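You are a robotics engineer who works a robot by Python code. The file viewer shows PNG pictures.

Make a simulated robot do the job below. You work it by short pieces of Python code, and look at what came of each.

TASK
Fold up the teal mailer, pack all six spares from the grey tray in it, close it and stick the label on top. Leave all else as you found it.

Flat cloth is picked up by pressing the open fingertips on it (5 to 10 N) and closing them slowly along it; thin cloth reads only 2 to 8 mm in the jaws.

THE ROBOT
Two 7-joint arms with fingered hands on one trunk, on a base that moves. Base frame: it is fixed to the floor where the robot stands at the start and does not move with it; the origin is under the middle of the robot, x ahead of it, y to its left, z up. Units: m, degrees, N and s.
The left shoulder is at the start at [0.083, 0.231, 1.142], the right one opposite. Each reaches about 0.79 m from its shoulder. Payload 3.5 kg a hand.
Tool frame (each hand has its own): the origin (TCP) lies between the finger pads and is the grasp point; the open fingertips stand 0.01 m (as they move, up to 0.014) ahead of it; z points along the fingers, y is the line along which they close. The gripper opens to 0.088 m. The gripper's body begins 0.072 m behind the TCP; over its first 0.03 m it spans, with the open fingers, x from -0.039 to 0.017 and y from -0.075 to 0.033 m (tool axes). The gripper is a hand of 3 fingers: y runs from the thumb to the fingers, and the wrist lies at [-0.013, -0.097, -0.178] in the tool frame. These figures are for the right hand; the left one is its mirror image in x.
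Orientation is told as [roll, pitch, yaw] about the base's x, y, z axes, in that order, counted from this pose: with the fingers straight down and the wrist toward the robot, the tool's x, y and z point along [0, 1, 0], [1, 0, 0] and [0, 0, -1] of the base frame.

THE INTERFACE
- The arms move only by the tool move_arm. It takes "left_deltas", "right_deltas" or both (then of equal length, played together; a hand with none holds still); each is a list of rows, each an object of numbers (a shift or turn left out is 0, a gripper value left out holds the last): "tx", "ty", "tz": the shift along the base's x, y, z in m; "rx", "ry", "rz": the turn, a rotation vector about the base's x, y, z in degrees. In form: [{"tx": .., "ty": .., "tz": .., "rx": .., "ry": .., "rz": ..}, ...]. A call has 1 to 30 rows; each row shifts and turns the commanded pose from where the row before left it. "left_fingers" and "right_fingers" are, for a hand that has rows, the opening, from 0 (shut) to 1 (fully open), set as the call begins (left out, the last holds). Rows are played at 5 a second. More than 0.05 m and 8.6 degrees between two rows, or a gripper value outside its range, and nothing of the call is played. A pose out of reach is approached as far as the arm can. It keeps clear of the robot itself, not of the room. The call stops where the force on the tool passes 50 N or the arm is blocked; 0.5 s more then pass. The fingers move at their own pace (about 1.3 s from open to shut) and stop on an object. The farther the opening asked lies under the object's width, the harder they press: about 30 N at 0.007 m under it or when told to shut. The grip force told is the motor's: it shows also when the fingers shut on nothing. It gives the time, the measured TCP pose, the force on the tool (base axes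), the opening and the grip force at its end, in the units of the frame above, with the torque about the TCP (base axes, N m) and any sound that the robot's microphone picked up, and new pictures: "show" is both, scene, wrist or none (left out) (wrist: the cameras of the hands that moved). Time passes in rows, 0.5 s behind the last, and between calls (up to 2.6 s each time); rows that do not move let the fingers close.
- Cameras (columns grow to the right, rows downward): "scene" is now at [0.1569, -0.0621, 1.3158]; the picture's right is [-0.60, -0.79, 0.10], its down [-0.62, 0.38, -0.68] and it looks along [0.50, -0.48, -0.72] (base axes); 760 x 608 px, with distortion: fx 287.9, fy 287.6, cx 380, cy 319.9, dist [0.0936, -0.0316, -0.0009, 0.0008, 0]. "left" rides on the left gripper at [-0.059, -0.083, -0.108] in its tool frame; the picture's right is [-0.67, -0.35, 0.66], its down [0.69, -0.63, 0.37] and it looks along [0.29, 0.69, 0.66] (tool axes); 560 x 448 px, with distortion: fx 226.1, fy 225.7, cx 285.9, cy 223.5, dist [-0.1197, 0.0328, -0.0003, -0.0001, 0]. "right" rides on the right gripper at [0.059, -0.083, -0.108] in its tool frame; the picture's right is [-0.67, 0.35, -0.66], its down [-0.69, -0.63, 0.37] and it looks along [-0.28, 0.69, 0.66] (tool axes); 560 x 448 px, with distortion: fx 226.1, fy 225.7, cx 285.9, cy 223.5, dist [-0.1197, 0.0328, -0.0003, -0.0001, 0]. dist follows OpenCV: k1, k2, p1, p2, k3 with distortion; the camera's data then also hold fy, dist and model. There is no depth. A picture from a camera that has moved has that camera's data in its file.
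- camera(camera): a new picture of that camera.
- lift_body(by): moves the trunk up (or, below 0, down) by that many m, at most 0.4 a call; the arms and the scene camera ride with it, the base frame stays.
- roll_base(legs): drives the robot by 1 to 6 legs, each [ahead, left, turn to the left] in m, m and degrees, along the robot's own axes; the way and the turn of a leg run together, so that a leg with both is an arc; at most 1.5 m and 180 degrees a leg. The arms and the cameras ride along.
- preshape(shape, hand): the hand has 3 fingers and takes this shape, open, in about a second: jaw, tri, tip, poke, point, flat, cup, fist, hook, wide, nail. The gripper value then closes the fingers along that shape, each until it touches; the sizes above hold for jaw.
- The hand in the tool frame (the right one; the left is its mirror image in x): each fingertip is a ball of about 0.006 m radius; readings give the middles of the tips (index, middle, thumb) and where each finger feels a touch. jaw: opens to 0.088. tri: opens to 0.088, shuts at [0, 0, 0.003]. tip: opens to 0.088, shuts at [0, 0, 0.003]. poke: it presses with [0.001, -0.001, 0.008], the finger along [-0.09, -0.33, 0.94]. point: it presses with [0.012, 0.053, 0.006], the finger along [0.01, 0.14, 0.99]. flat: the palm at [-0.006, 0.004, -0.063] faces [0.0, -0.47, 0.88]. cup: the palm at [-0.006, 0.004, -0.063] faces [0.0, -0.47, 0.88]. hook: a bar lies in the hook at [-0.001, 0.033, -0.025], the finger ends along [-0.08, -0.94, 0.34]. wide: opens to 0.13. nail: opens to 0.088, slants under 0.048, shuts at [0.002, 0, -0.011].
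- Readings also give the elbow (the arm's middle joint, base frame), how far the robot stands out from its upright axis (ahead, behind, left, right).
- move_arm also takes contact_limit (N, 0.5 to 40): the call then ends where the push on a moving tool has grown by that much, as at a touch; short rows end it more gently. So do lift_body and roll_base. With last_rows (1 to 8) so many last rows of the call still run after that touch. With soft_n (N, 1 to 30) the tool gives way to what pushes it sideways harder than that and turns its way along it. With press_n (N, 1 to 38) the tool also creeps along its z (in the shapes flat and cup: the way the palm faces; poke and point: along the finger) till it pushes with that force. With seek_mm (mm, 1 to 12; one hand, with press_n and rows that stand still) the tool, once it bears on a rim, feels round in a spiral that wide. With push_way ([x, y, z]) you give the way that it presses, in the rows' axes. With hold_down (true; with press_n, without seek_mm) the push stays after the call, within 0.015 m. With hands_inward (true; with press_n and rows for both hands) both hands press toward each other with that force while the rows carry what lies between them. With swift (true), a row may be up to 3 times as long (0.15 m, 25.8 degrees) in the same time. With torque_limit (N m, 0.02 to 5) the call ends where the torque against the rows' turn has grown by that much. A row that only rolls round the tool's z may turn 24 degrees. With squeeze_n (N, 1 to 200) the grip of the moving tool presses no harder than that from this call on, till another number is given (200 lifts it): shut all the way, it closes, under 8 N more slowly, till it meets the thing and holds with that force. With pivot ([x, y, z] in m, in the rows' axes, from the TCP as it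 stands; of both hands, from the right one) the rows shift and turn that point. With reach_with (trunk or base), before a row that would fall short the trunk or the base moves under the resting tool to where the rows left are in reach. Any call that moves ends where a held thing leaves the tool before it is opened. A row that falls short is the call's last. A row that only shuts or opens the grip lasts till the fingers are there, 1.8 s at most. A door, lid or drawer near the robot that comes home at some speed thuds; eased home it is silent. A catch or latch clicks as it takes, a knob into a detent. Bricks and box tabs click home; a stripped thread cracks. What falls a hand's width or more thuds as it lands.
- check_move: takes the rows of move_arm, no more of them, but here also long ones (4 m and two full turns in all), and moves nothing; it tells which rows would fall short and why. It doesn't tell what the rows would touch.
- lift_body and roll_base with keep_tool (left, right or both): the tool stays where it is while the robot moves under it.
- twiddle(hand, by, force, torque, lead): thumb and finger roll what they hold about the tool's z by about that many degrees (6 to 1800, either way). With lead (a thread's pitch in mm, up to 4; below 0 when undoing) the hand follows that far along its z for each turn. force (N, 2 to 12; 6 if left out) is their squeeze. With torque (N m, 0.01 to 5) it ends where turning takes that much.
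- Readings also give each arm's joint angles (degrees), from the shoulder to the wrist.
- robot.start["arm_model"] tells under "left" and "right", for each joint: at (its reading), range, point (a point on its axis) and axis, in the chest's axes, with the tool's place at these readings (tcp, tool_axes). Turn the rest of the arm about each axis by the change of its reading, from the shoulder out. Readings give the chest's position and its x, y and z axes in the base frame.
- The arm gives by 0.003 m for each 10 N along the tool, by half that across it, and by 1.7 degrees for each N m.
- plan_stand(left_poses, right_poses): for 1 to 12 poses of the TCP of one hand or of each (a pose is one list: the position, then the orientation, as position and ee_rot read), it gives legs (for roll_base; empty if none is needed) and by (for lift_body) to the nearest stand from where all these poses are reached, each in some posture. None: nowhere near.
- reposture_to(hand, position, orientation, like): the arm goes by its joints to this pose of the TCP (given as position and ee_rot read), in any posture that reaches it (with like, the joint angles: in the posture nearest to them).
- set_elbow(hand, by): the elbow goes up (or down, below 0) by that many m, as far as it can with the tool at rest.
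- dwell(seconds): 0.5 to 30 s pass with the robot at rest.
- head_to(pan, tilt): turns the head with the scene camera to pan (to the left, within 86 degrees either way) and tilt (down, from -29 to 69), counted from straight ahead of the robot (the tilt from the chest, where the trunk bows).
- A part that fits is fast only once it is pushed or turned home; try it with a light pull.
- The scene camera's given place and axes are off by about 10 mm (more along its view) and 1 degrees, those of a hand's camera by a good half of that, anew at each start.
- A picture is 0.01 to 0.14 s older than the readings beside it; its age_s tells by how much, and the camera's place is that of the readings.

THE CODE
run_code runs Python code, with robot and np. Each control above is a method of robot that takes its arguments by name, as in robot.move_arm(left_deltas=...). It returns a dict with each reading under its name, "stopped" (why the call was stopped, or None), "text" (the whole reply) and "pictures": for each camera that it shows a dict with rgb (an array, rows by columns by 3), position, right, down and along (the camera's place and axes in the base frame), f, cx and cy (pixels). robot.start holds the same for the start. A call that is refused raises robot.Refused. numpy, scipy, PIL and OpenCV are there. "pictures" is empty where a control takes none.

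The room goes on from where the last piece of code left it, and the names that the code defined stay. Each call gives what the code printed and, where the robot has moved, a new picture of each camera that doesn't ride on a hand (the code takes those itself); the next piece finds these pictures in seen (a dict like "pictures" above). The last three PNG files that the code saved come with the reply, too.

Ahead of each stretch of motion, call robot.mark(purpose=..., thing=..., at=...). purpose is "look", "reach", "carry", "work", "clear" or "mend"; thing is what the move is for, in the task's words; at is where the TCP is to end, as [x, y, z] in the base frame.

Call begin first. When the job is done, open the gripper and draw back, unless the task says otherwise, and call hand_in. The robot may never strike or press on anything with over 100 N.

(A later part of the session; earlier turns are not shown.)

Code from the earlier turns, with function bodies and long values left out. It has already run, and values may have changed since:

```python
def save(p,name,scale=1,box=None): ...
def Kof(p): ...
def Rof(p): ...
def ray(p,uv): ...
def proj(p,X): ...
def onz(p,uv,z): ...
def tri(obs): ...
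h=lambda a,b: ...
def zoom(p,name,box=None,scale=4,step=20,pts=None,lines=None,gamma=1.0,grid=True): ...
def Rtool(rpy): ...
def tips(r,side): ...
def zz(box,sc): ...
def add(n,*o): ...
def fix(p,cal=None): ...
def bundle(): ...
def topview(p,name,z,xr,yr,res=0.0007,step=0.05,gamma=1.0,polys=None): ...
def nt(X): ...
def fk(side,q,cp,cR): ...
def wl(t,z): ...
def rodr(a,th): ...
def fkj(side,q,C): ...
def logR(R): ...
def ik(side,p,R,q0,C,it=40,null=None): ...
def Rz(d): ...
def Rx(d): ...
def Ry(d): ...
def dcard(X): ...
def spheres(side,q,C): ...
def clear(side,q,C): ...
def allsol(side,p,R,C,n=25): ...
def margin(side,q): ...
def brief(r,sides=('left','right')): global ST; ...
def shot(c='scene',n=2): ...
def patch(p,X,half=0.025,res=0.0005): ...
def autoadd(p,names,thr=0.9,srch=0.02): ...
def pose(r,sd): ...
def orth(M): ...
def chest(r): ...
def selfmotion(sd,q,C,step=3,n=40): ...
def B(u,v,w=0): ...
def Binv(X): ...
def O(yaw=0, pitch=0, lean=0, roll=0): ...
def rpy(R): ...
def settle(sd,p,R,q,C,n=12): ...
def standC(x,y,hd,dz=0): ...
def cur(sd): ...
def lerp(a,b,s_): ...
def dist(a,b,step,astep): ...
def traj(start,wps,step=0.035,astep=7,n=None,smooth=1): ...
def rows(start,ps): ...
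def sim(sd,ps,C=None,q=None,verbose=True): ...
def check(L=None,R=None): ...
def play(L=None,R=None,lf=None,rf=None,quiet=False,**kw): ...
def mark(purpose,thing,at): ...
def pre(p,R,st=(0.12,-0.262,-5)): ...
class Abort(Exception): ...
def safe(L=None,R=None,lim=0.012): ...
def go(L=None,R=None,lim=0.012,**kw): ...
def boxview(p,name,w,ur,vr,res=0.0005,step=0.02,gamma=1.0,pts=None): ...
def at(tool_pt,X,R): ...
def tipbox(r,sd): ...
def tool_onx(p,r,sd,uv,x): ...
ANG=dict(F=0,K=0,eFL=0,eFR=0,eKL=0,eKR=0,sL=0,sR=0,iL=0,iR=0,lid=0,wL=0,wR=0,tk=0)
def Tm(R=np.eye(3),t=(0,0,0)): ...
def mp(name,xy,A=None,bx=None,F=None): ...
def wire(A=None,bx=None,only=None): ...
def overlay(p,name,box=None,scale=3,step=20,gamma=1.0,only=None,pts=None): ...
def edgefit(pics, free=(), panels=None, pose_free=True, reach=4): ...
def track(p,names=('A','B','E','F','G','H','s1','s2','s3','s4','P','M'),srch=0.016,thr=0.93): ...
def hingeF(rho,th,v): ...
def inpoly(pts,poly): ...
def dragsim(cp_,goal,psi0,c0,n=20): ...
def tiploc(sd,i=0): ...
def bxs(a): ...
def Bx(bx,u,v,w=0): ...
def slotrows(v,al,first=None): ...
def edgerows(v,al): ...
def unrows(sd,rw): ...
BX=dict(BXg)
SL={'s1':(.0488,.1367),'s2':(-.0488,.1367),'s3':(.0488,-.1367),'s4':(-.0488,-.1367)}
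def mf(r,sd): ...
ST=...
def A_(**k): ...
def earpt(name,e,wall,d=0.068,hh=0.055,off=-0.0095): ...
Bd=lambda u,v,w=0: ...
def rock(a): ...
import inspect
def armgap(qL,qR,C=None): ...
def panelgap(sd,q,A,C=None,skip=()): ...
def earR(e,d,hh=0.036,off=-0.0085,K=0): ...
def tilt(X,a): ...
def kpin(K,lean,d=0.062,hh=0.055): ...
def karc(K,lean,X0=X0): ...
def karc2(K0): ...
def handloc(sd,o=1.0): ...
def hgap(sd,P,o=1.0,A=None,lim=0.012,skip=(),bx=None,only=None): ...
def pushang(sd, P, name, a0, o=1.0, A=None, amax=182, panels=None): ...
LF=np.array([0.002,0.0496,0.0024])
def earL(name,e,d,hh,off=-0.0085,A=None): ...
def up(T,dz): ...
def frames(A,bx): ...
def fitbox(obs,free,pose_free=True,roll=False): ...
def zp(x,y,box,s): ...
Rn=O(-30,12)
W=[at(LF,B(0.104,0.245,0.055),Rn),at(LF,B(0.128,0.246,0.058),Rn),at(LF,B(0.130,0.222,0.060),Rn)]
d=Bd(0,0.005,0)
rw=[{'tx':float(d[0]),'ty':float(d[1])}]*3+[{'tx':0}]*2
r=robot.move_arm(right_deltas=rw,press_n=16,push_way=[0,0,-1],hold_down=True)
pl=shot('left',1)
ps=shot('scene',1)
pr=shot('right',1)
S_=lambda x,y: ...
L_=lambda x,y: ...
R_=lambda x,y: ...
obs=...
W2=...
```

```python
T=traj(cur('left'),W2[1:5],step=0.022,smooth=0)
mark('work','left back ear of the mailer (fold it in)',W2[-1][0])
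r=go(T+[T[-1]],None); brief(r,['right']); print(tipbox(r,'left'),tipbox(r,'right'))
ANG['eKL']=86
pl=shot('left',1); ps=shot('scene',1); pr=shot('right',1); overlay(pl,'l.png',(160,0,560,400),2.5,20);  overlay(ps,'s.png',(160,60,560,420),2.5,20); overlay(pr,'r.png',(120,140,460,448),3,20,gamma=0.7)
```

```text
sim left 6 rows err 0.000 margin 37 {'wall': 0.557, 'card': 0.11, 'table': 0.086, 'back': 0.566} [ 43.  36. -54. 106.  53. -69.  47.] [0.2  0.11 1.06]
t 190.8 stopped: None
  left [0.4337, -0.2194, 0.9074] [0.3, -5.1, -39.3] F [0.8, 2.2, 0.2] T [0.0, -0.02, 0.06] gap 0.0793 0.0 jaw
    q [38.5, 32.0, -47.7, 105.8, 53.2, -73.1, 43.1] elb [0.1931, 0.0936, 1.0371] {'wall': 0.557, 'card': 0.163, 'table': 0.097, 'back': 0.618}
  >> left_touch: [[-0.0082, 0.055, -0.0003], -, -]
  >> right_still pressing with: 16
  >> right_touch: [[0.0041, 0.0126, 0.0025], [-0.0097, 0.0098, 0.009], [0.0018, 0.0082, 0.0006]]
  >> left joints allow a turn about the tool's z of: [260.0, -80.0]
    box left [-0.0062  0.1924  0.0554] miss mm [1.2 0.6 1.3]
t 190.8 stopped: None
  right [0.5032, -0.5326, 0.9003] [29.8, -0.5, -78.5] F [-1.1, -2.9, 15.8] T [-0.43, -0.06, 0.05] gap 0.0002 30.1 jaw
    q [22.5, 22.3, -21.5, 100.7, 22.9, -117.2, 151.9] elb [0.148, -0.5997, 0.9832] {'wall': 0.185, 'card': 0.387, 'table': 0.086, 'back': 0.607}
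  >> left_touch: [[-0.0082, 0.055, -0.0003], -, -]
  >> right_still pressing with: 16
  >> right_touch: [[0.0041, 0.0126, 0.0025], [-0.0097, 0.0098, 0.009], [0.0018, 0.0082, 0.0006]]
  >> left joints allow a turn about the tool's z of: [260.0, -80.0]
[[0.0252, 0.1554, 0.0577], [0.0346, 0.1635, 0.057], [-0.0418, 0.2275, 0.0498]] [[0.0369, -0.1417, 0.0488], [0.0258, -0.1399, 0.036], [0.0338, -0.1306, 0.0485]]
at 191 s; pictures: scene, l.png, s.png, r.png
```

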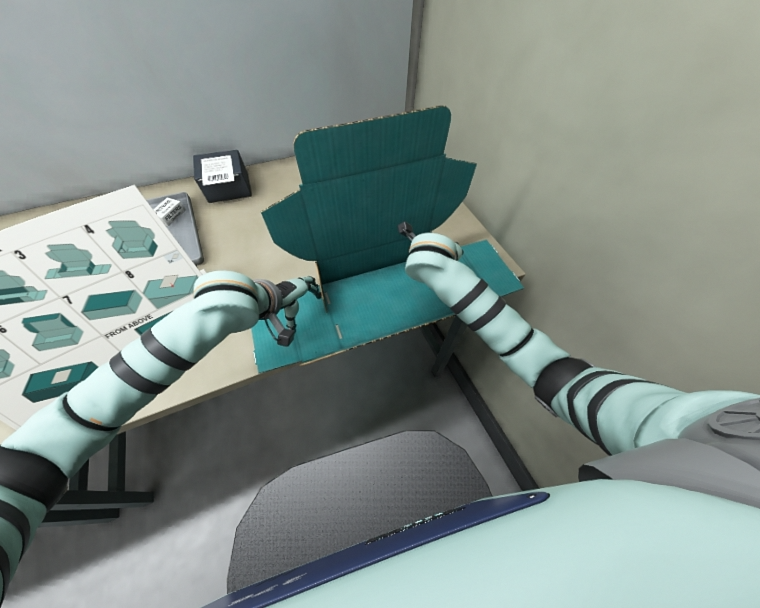

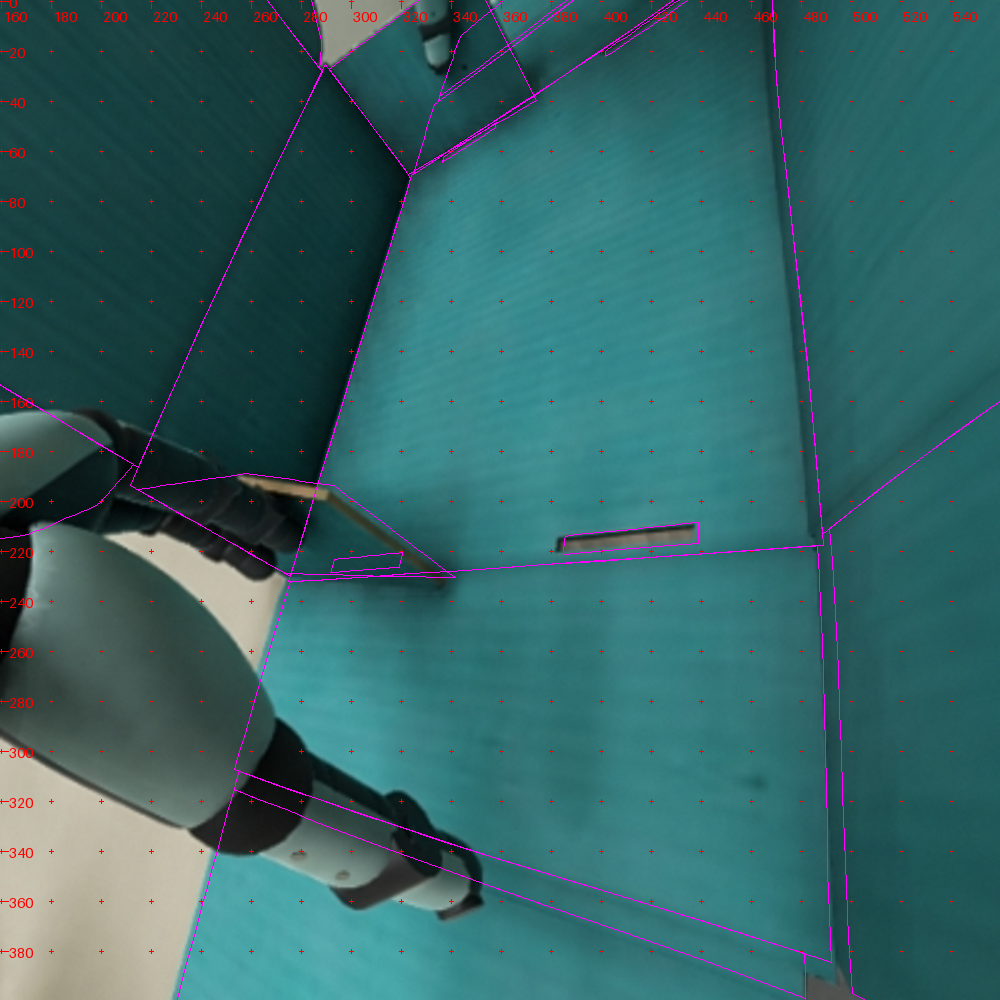

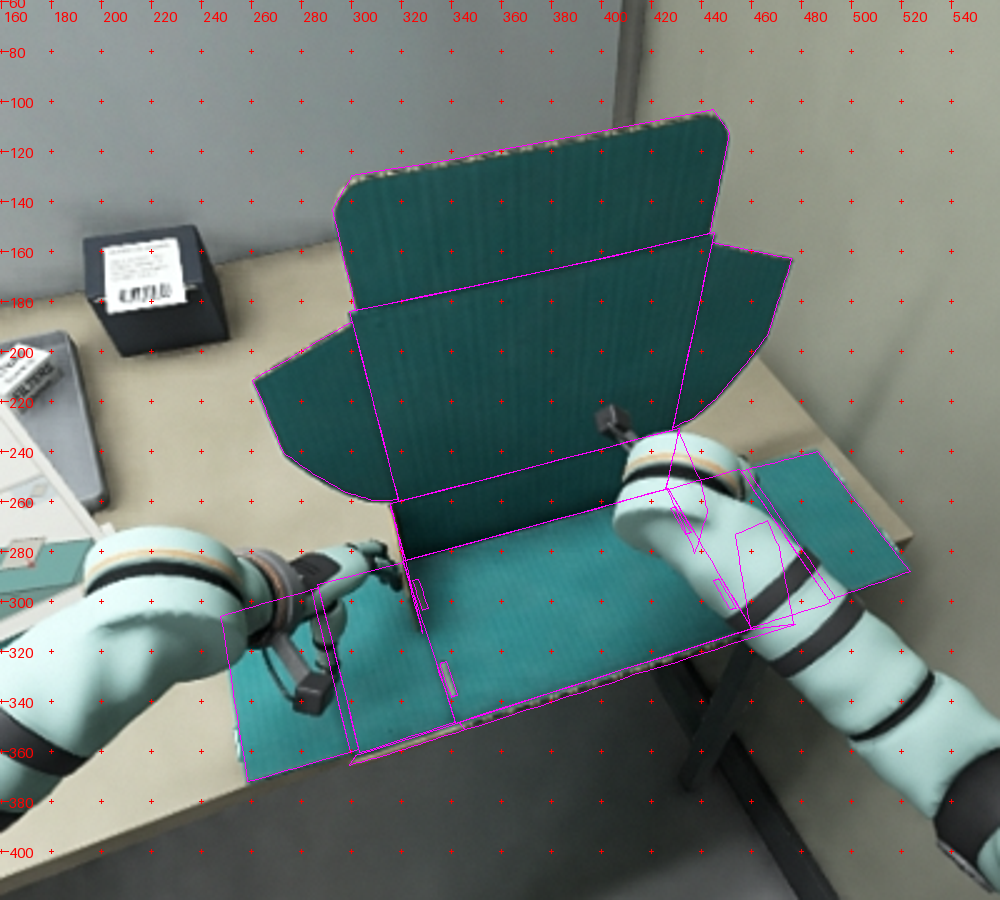

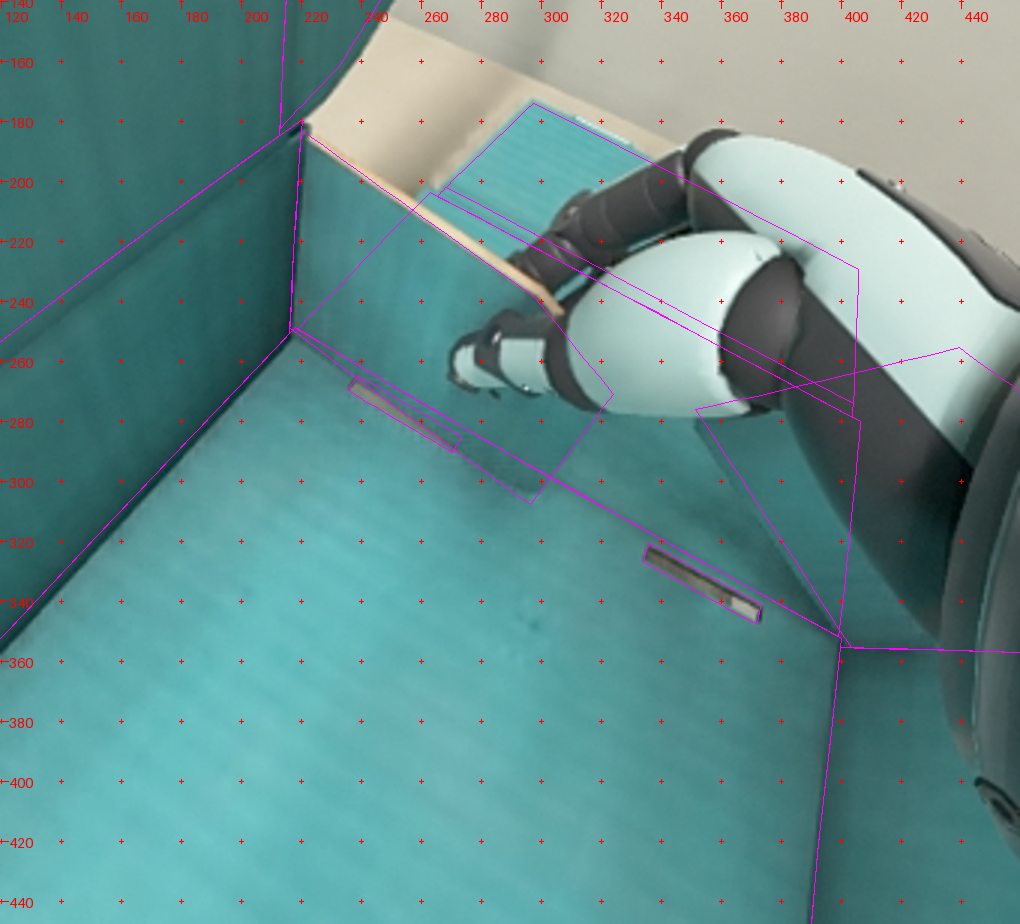

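```python
T=traj(cur('left'),W2[5:],step=0.02,smooth=0)
mark('work','left back ear of the mailer (fold it in)',W2[-1][0])
r=go(T+[T[-1]],None); brief(r,['right']); print(tipbox(r,'left'),tipbox(r,'right'))
ANG['eKL']=166
pl=shot('left',1); ps=shot('scene',1); overlay(pl,'l.png',(160,0,560,400),2.5,20,gamma=0.7);  overlay(ps,'s.png',(260,200,460,380),5,20,gamma=0.7)
```

```text
sim left 6 rows err 0.000 margin 42 {'wall': 0.487, 'card': 0.164, 'table': 0.09, 'back': 0.579} [ 53.  26. -58.  85.  64. -54.  23.] [0.25 0.05 1.08]
t 193.1 stopped: None
  left [0.4828, -0.2901, 0.9035] [-0.2, -8.0, -52.1] F [-1.3, 0.0, 0.2] T [0.02, -0.02, -0.07] gap 0.0802 0.1 jaw
    q [48.8, 22.8, -51.0, 85.1, 62.6, -59.1, 19.9] elb [0.2393, 0.0355, 1.0565] {'wall': 0.486, 'card': 0.166, 'table': 0.091, 'back': 0.582}
  >> left_touch: [-, [0.0142, 0.0594, -0.01], -]
  >> right_still pressing with: 16
  >> right_touch: [[0.0051, 0.0123, 0.0012], [-0.0107, 0.0104, 0.0087], [0.0024, 0.0079, 0.0007]]
  >> left joints allow a turn about the tool's z of: [80.0, -80.0]
    box left [0.0353 0.117  0.0515] miss mm [ 0.8 -2.5 -0.5]
t 193.1 stopped: None
  right [0.5034, -0.5315, 0.9003] [29.8, -0.4, -78.5] F [-0.1, -0.3, 17.1] T [-0.46, -0.03, 0.06] gap 0.0002 30.4 jaw
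    q [22.5, 22.2, -21.5, 100.8, 22.8, -117.1, 151.9] elb [0.148, -0.5997, 0.9832] {'wall': 0.185, 'card': 0.386, 'table': 0.087, 'back': 0.607}
  >> left_touch: [-, [0.0142, 0.0594, -0.01], -]
  >> right_still pressing with: 16
  >> right_touch: [[0.0051, 0.0123, 0.0012], [-0.0107, 0.0104, 0.0087], [0.0024, 0.0079, 0.0007]]
  >> left joints allow a turn about the tool's z of: [80.0, -80.0]
[[0.0581, 0.0717, 0.0566], [0.0687, 0.0799, 0.0555], [0.0086, 0.1588, 0.0434]] [[0.0372, -0.1406, 0.0488], [0.0261, -0.1388, 0.036], [0.0341, -0.1296, 0.0484]]
at 194 s; pictures: scene, l.png, s.png
```

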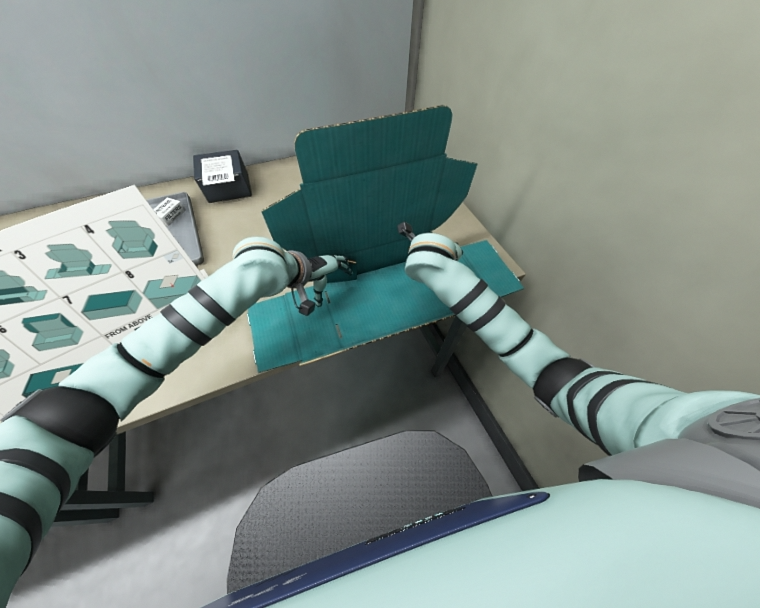

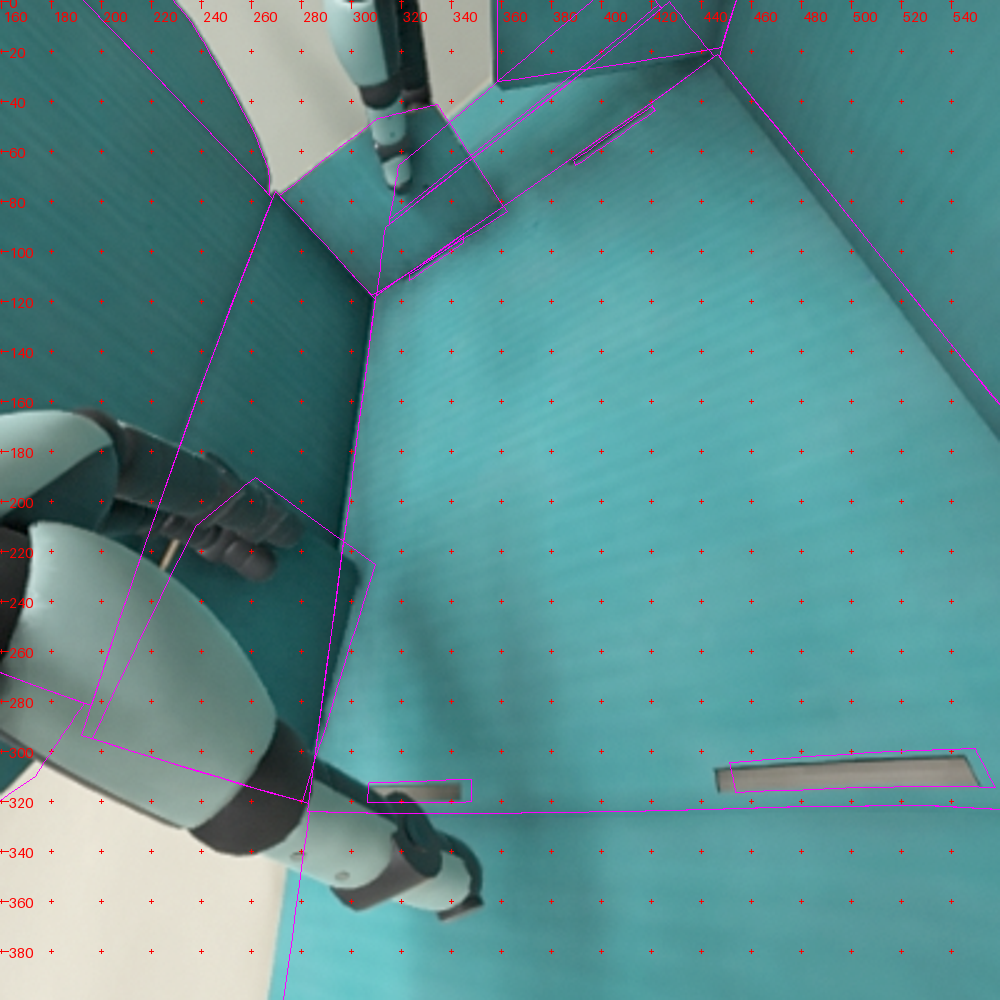

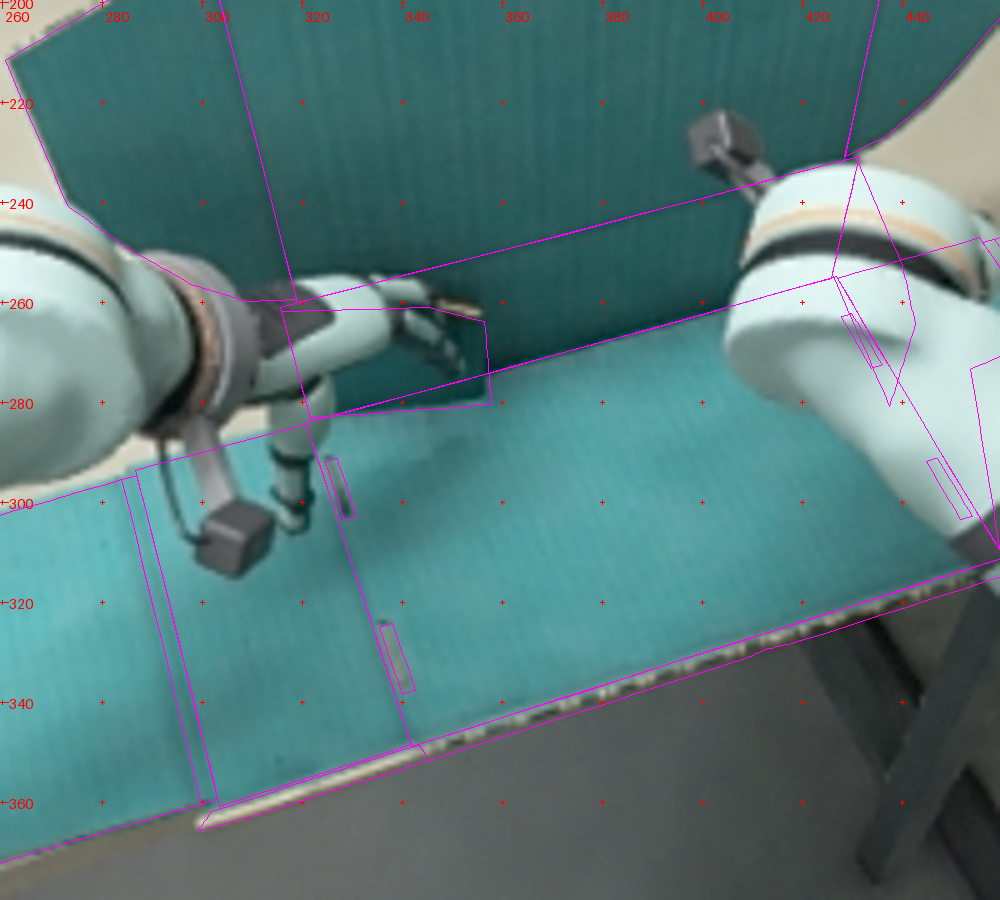

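```python
ANG['eKL']=93
Rp=O(-45,5)
W=[W2[7],W2[6],at(LF,B(0.018,0.148,0.068),O(-50,5)),at(LF,B(-0.02,0.158,0.105),O(-48,4)),at(LF,B(-0.10,0.125,0.112),O(-45,3)),at(LF,B(-0.158,0.06,0.098),Rp),at(LF,B(-0.157,0.04,0.060),Rp)]
T=traj(cur('left'),W,step=0.036)
for P in T: print(Binv(P[0]+P[1]@LF).round(3),hgap('left',P,lim=0.015))
q=sim('left',T); print(armgap(q,ST['right_joint angles']))
def fpush(F,v=0.04,hh=0.06): return at(LF,mp('F',np.array([[hh,-v,-0.0135]]),A=A_(F=F))[0],Rp)
for Fa in (60,70,80,90): print(Fa,pushang('left',fpush(Fa),'F',55),Binv(fpush(Fa)[0]+Rp@LF).round(3), hgap('right',cur('right'),0.05,A_(F=Fa),lim=0.03,only=['F','eFR']))
```

```text
[0.039 0.101 0.056] {}
[0.024 0.133 0.063] {'eKL': (-6.9, 'middle0')}
[0.004 0.152 0.082] {'eKL': (14.7, 'index0')}
[-0.023  0.154  0.102] {}
[-0.055  0.144  0.108] {}
[-0.086  0.129  0.11 ] {}
[-0.114  0.109  0.109] {}
[-0.138  0.083  0.103] {}
[-0.157  0.057  0.09 ] {}
[-0.157  0.04   0.06 ] {'F': (9.9, 'middle10')}
sim left 10 rows, err 0.000 margin 13 {'wall': 0.45, 'card': 0.167, 'table': 0.093, 'back': 0.601} [  38.   14.  -71.  120.   38. -102.   82.] [ 0.18 -0.    1.  ]
(0.084, (np.int64(13), np.int64(8)))
60 68.0 [-0.134  0.04   0.045] {'eFR': (22.5, 'knuck')}
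70 75.0 [-0.126  0.04   0.052] {'eFR': (13.0, 'knuck')}
80 55.0 [-0.116  0.04   0.057] {'eFR': (10.1, 'middle55')}
90 55.0 [-0.106  0.04   0.06 ] {'eFR': (5.3, 'middle35')}
at 194 s; pictures: none, as the robot has not moved
```

```python
T=traj(cur('left'),W,step=0.036)+[at(LF,B(-0.143,0.04,0.058),Rp),at(LF,B(-0.128,0.04,0.058),Rp)]
mark('work','front wall of the mailer (push it upright)',fpush(90)[0])
r=go(T+[T[-1]],None); brief(r,['right']); print(tipbox(r,'left'),tipbox(r,'right'))
ANG['F']=75
pl=shot('left',1); ps=shot('scene',1); pr=shot('right',1); overlay(pl,'l.png',None,2,40,gamma=0.7);  overlay(ps,'s.png',(200,160,560,440),3,20,gamma=0.8); overlay(pr,'r.png',(160,140,560,448),2.7,20,gamma=0.7)
```

```text
sim left 13 rows err 0.000 margin 13 {'wall': 0.449, 'card': 0.167, 'table': 0.093, 'back': 0.601} [ 37.  14. -67. 116.  38. -97.  75.] [0.18 0.   1.  ]
t 196.6 stopped: None
  left [0.2886, -0.3516, 0.9079] [0.1, -4.9, -38.8] F [-0.7, 0.6, 0.4] T [0.02, 0.0, 0.01] gap 0.0802 0.0 jaw
    q [38.4, 14.9, -67.7, 117.2, 38.4, -97.5, 77.2] elb [0.188, 0.003, 1.0025] {'wall': 0.452, 'card': 0.222, 'table': 0.14, 'back': 0.778}
  >> left_touch: [-, [0.0137, 0.0594, -0.0205], -]
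  >> right_still pressing with: 16
  >> right_touch: [[0.0055, 0.0123, 0.0023], [-0.0103, 0.01, 0.0088], [0.0013, 0.0076, 0.0004]]
  >> left joints allow a turn about the tool's z of: [150.0, -40.0]
    box left [-0.1642  0.0759  0.0559] miss mm [ 0.1  2.2 -0.2]
t 196.6 stopped: None
  right [0.5035, -0.5315, 0.9] [29.8, -0.4, -78.4] F [1.4, 0.1, 16.6] T [-0.42, -0.05, 0.1] gap 0.0002 30.1 jaw
    q [22.5, 22.2, -21.6, 100.6, 22.8, -117.0, 151.9] elb [0.148, -0.5997, 0.9832] {'wall': 0.185, 'card': 0.386, 'table': 0.085, 'back': 0.607}
  >> left_touch: [-, [0.0137, 0.0594, -0.0205], -]
  >> right_still pressing with: 16
  >> right_touch: [[0.0055, 0.0123, 0.0023], [-0.0103, 0.01, 0.0088], [0.0013, 0.0076, 0.0004]]
  >> left joints allow a turn about the tool's z of: [150.0, -40.0]
[[-0.1314, 0.0369, 0.0582], [-0.1224, 0.0472, 0.0563], [-0.2001, 0.1107, 0.0505]] [[0.0374, -0.1406, 0.0485], [0.0263, -0.1388, 0.0357], [0.0338, -0.1295, 0.0488]]
at 197 s; pictures: scene, l.png, s.png, r.png
```

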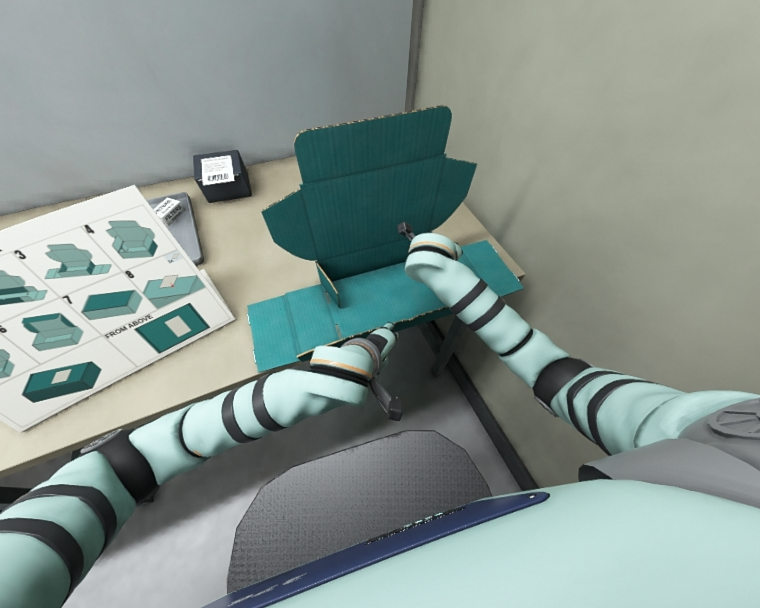

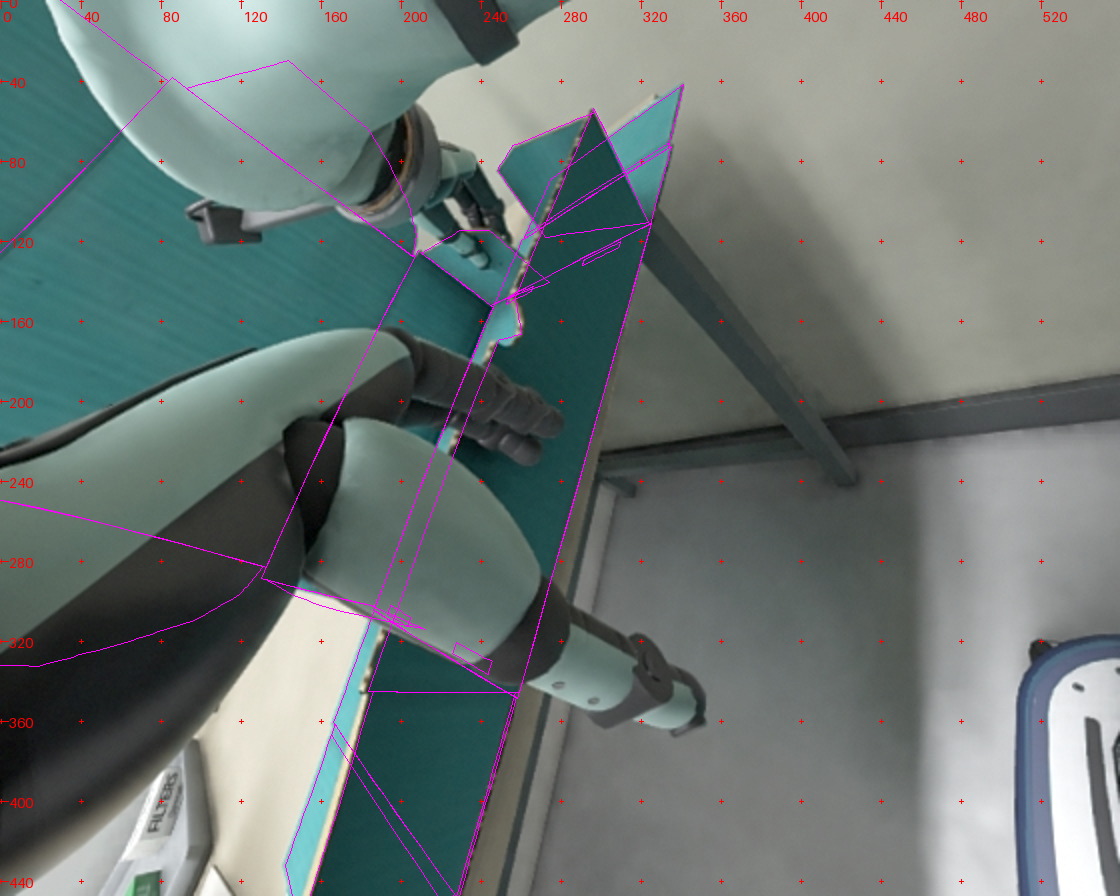

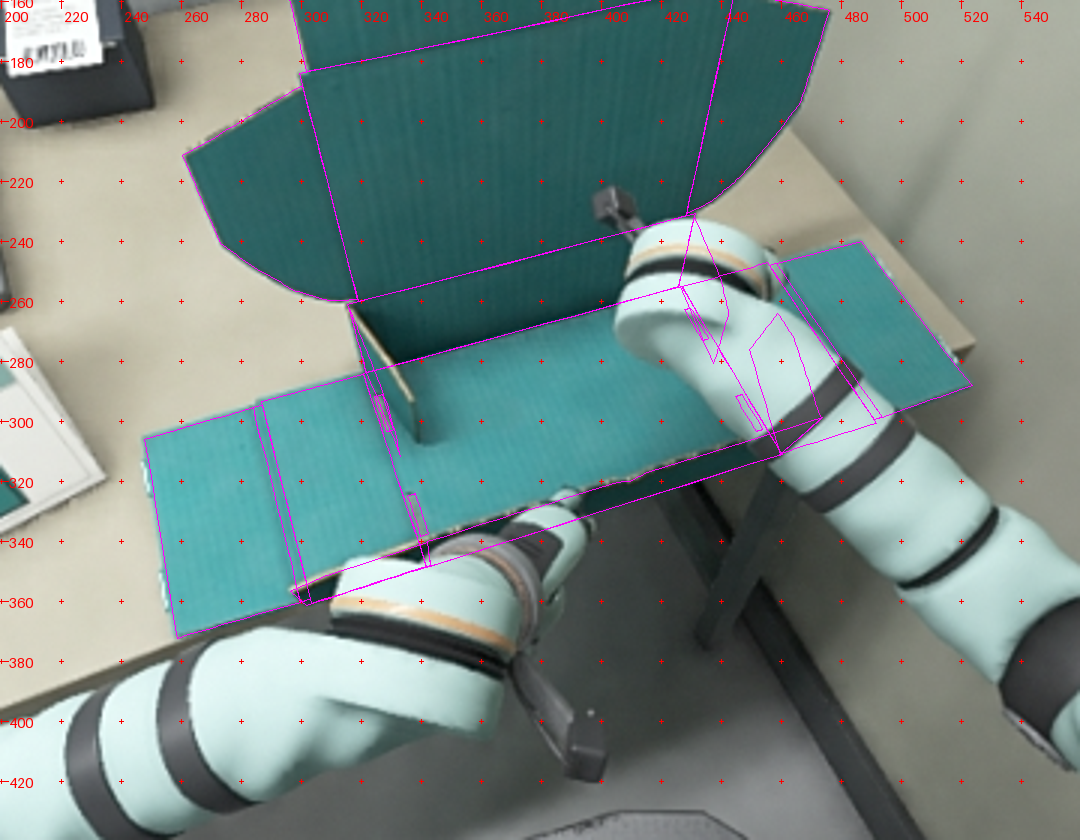

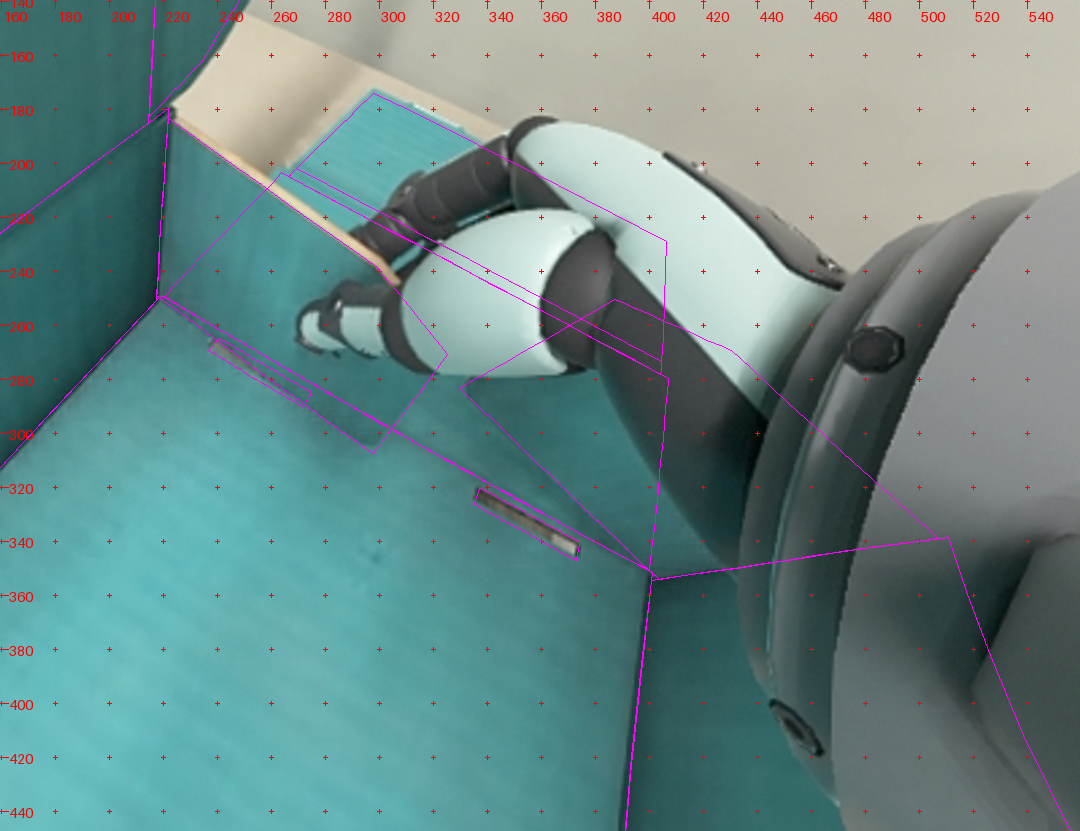

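```python
fitbox([(ps,'eKL',(0.0885,-0.064),zp(413,402,(200,160),3)),(ps,'eKL',(0.0885,-0.003),zp(420,442,(200,160),3))],['eKL'],pose_free=False)
T=[at(LF,B(-0.117,0.04,0.060),Rp),at(LF,B(-0.1055,0.04,0.061),Rp)]
r=go(T+[T[-1]]*2,None); brief(r,['right']); print(tipbox(r,'left'),tipbox(r,'right'),mf(r,'left'),mf(r,'right'))
ANG['F']=90
pl=shot('left',2); pr=shot('right',1); 
S,N=handloc('right',0.05); pR,RR=cur('right'); XS=pR+S[:,:3]@RR.T
zoom(pl,'l0.png',(170,20,360,180),6,10,gamma=0.7,grid=False); overlay(pl,'l.png',(170,20,360,180),6,10,gamma=0.7,pts=XS,only=['F','eFR','eKR']); overlay(pr,'r.png',(160,140,560,448),2.7,20,gamma=0.7)
```

```text
{'eKL': 104.5} {'c': array([ 0.4598, -0.4101,  0.852 ]), 'psi': np.float64(5.9258), 'roll': np.int64(0)} nt [ 0.386 -0.48   0.852] res [0.2 1.8]
sim left 4 rows err 0.000 margin 29 {'wall': 0.447, 'card': 0.219, 'table': 0.134, 'back': 0.758} [ 40.  15. -65. 114.  40. -94.  74.] [0.19 0.01 1.01]
t 200.2 stopped: None
  left [0.31, -0.3519, 0.9104] [0.1, -5.0, -39.3] F [-1.0, 0.8, -0.2] T [0.01, 0.02, -0.02] gap 0.0797 0.0 jaw
    q [40.6, 15.5, -65.7, 114.6, 40.4, -94.4, 74.4] elb [0.2004, 0.0051, 1.0127] {'wall': 0.449, 'card': 0.218, 'table': 0.137, 'back': 0.761}
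  >> left_mean force: [-1.38, 0.38, -0.53]
  >> left_touch: [-, [0.0142, 0.0594, -0.0102], -]
  >> right_mean force: [0.57, -0.38, 16.52]
  >> right_still pressing with: 16
  >> right_touch: [[0.0055, 0.0123, 0.0016], [-0.0096, 0.0099, 0.0091], [0.0023, 0.0079, 0.0011]]
  >> left joints allow a turn about the tool's z of: [150.0, -40.0]
    box left [-0.143   0.0733  0.0584] miss mm [-0.9 -0.4 -0.7]
t 200.2 stopped: None
  right [0.5037, -0.5316, 0.9001] [29.8, -0.4, -78.4] F [0.0, -0.7, 16.3] T [-0.43, -0.03, 0.09] gap 0.0002 30.2 jaw
    q [22.5, 22.2, -21.6, 100.6, 22.8, -117.0, 151.9] elb [0.148, -0.5997, 0.9832] {'wall': 0.185, 'card': 0.386, 'table': 0.085, 'back': 0.607}
  >> left_mean force: [-1.38, 0.38, -0.53]
  >> left_touch: [-, [0.0142, 0.0594, -0.0102], -]
  >> right_mean force: [0.57, -0.38, 16.52]
  >> right_still pressing with: 16
  >> right_touch: [[0.0055, 0.0123, 0.0016], [-0.0096, 0.0099, 0.0091], [0.0023, 0.0079, 0.0011]]
  >> left joints allow a turn about the tool's z of: [150.0, -40.0]
[[-0.1105, 0.0341, 0.0608], [-0.1023, 0.044, 0.0596], [-0.1785, 0.1085, 0.0529]] [[0.0376, -0.1407, 0.0486], [0.0264, -0.1389, 0.0358], [0.034, -0.1296, 0.0489]] [-1.33  0.52 -0.53] [ 0.53 -0.44 16.52]
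at 201 s; pictures: scene, l0.png, l.png, r.png
```

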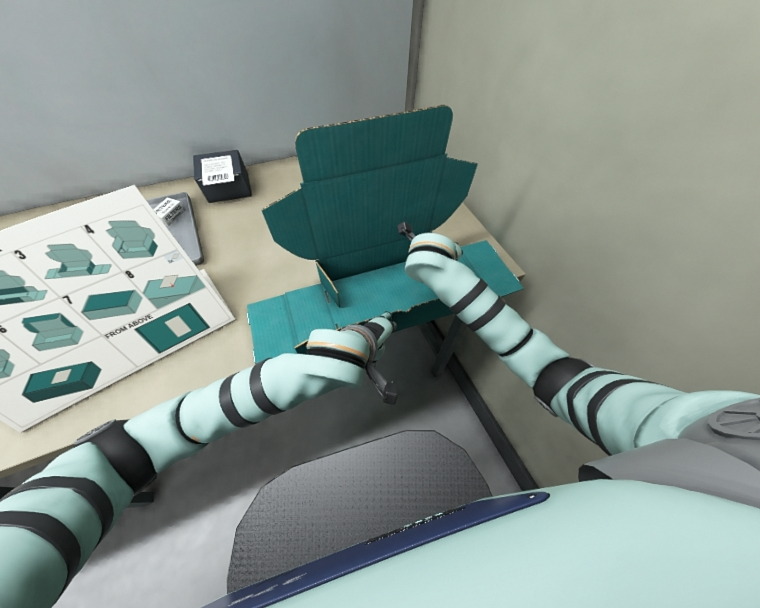

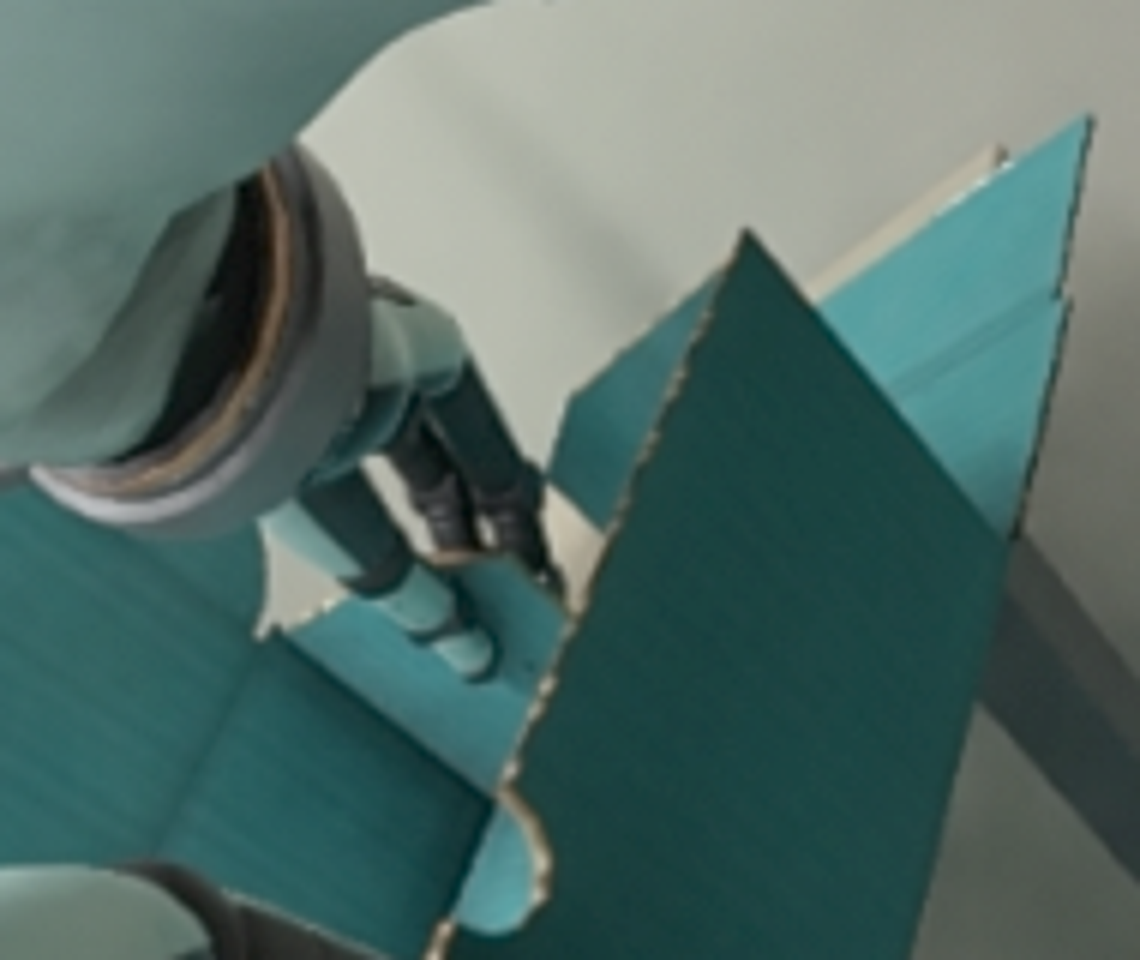

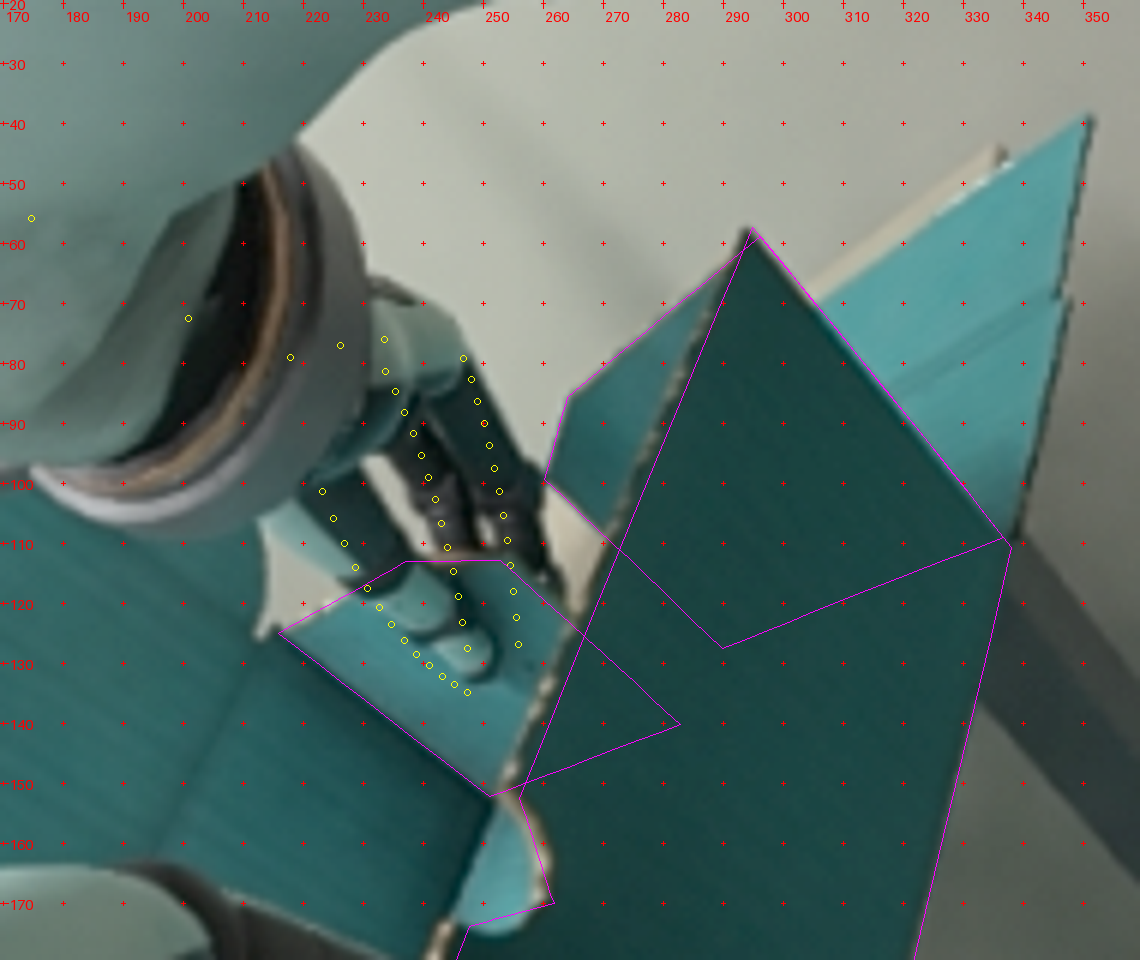

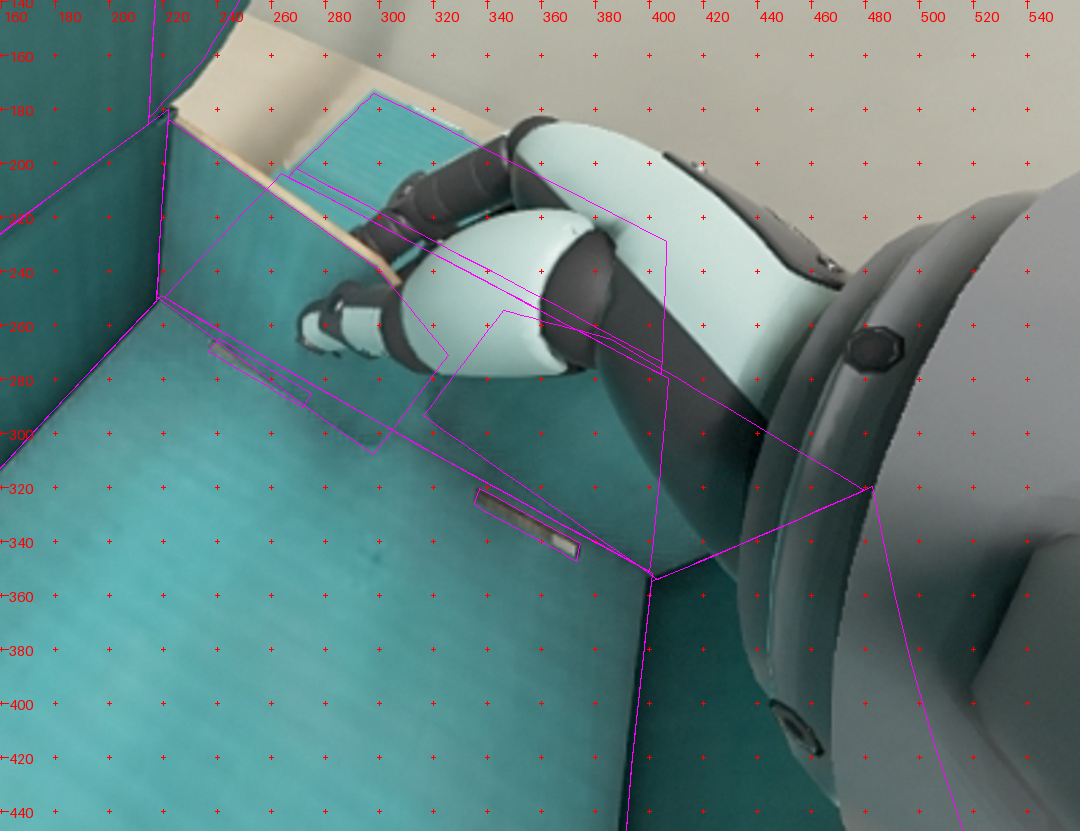

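```python
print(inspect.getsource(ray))
pf=fix(pl); pR,RR=cur('right')
def intool(px,xs):
    d=np.asarray(ray(pf,px)).ravel(); o=RR.T@(np.array(pf['position'])-pR); dd=RR.T@d
    return [(o+dd*(x-o[0])/dd[0]).round(4).tolist() for x in xs]
Z=lambda x,y: zp(x,y,(170,20),6)
print('knuckle',intool(Z(438,372),(-0.016,-0.012,-0.008)))
print('PIP',intool(Z(505,490),(-0.014,-0.011,-0.008)))
print('ray dir',RR.T@np.asarray(ray(pf,Z(438,372))).ravel())
# flange circle candidates
ANG['F']=91
im=[]
for z,yc,rad in ((-0.108,-0.06,0.036),):
    pass
for lean in (30,38,44,50,54):
    Rn=Rz(BX['psi'])@Ry(-(lean-30))@Rz(-BX['psi'])@RR; pc=pR+RR@np.array([-0.003,0.009,0.004]); pn=pc-Rn@np.array([-0.003,0.009,0.004])
    pts=np.vstack([mp('eFR',np.array([[0.0885,-0.064,-0.0012],[0.076,-0.070,-0.0012],[0.064,-0.076,-0.0012],[0.04,-0.0775,-0.0012]])),mp('F',np.array([[0.0815,0.075,-0.0012]]))])
    print(lean,((pts-pn)@Rn).round(3).tolist())
```

```text
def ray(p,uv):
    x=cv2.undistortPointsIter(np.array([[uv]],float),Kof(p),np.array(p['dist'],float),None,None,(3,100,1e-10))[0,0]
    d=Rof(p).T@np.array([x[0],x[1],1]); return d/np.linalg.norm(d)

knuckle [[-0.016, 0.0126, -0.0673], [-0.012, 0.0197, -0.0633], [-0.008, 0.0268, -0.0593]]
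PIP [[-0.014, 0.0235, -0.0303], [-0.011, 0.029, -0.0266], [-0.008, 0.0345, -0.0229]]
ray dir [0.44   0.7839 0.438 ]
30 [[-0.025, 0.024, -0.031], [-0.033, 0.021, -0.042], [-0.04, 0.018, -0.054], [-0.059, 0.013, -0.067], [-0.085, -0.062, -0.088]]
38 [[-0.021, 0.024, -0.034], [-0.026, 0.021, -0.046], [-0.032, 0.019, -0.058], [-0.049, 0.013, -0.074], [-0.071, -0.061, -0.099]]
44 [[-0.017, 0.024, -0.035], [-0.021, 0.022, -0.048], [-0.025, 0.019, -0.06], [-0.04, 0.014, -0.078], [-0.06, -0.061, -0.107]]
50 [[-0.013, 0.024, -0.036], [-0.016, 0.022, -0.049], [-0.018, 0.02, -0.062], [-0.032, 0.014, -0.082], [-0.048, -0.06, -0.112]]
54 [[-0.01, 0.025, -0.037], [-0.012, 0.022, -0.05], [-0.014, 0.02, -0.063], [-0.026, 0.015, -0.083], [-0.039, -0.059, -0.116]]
at 201 s; pictures: none, as the robot has not moved
```

```python
def leanR(dl,n=4,base=None):
    pR,RR=base or cur('right'); pc=pR+RR@np.array([-0.003,0.009,0.004]); out=[]
    for k in range(1,n+1):
        Rn=Rz(BX['psi'])@Ry(-dl*k/n)@Rz(-BX['psi'])@RR; out.append((pc-Rn@np.array([-0.003,0.009,0.004]),Rn))
    return out
T=leanR(13.5); q=sim('right',T); print(armgap(ST['left_joint angles'],q))
mark('work','right front ear of the mailer (hold it down as well)',T[-1][0])
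r=go(None,T+[T[-1]]*2,press_n=16,push_way=[0,0,-1],hold_down=True); print(tipbox(r,'right'),r['right_fingertips'],mf(r,'left'),mf(r,'right'))
pl=shot('left',2); pr=shot('right',1); 
overlay(pl,'l.png',(170,20,360,180),6,10,gamma=0.7,only=['F','eFR','eKR']); overlay(pr,'r.png',(160,140,560,448),2.7,20,gamma=0.7)
```

```text
sim right 4 rows, err 0.000 margin 22 {'wall': 0.189, 'card': 0.387, 'table': 0.074, 'back': 0.613} [ 14.  17. -18. 103.   0. -96. 147.] [ 0.1  -0.58  0.96]
(0.051, (np.int64(13), np.int64(9)))
sim right 6 rows err 0.000 margin 22 {'wall': 0.189, 'card': 0.387, 'table': 0.074, 'back': 0.613} [ 13.  11. -13. 103.  -5. -92. 140.] [ 0.09 -0.56  0.95]
t 202.4 stopped: None
  right [0.5031, -0.5324, 0.8992] [42.4, -1.7, -78.7] F [0.7, -0.7, 13.5] T [-0.52, 0.09, 0.06] gap 0.0002 29.7 jaw
    q [17.9, 26.2, -26.8, 103.9, 10.5, -103.9, 159.0] elb [0.1195, -0.6214, 0.9788] {'wall': 0.168, 'card': 0.39, 'table': 0.077, 'back': 0.636}
  >> left_mean force: [-0.87, -0.07, 0.19]
  >> left_touch: [-, [0.014, 0.0594, -0.0101], -]
  >> right_mean force: [0.7, -1.14, 13.79]
  >> right_still pressing with: 16
  >> right_touch: [[0.0051, 0.0123, 0.0018], [-0.0107, 0.0104, 0.0079], [0.0023, 0.0077, 0.0013]]
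  >> right joints allow a turn about the tool's z of: [60.0, -220.0]
    box right [ 0.0305 -0.1261  0.0472] miss mm [ 0.5 -0.7 -0.7]
[[0.0373, -0.1407, 0.0498], [0.0286, -0.1397, 0.0341], [0.0341, -0.1308, 0.049]] [[0.0055, 0.0152, 0.0021], [-0.0114, 0.0129, 0.0078], [0.0035, 0.005, 0.0009]] [-0.87  0.02  0.19] [ 0.58 -1.21 13.79]
at 203 s; pictures: scene, l.png, r.png
```

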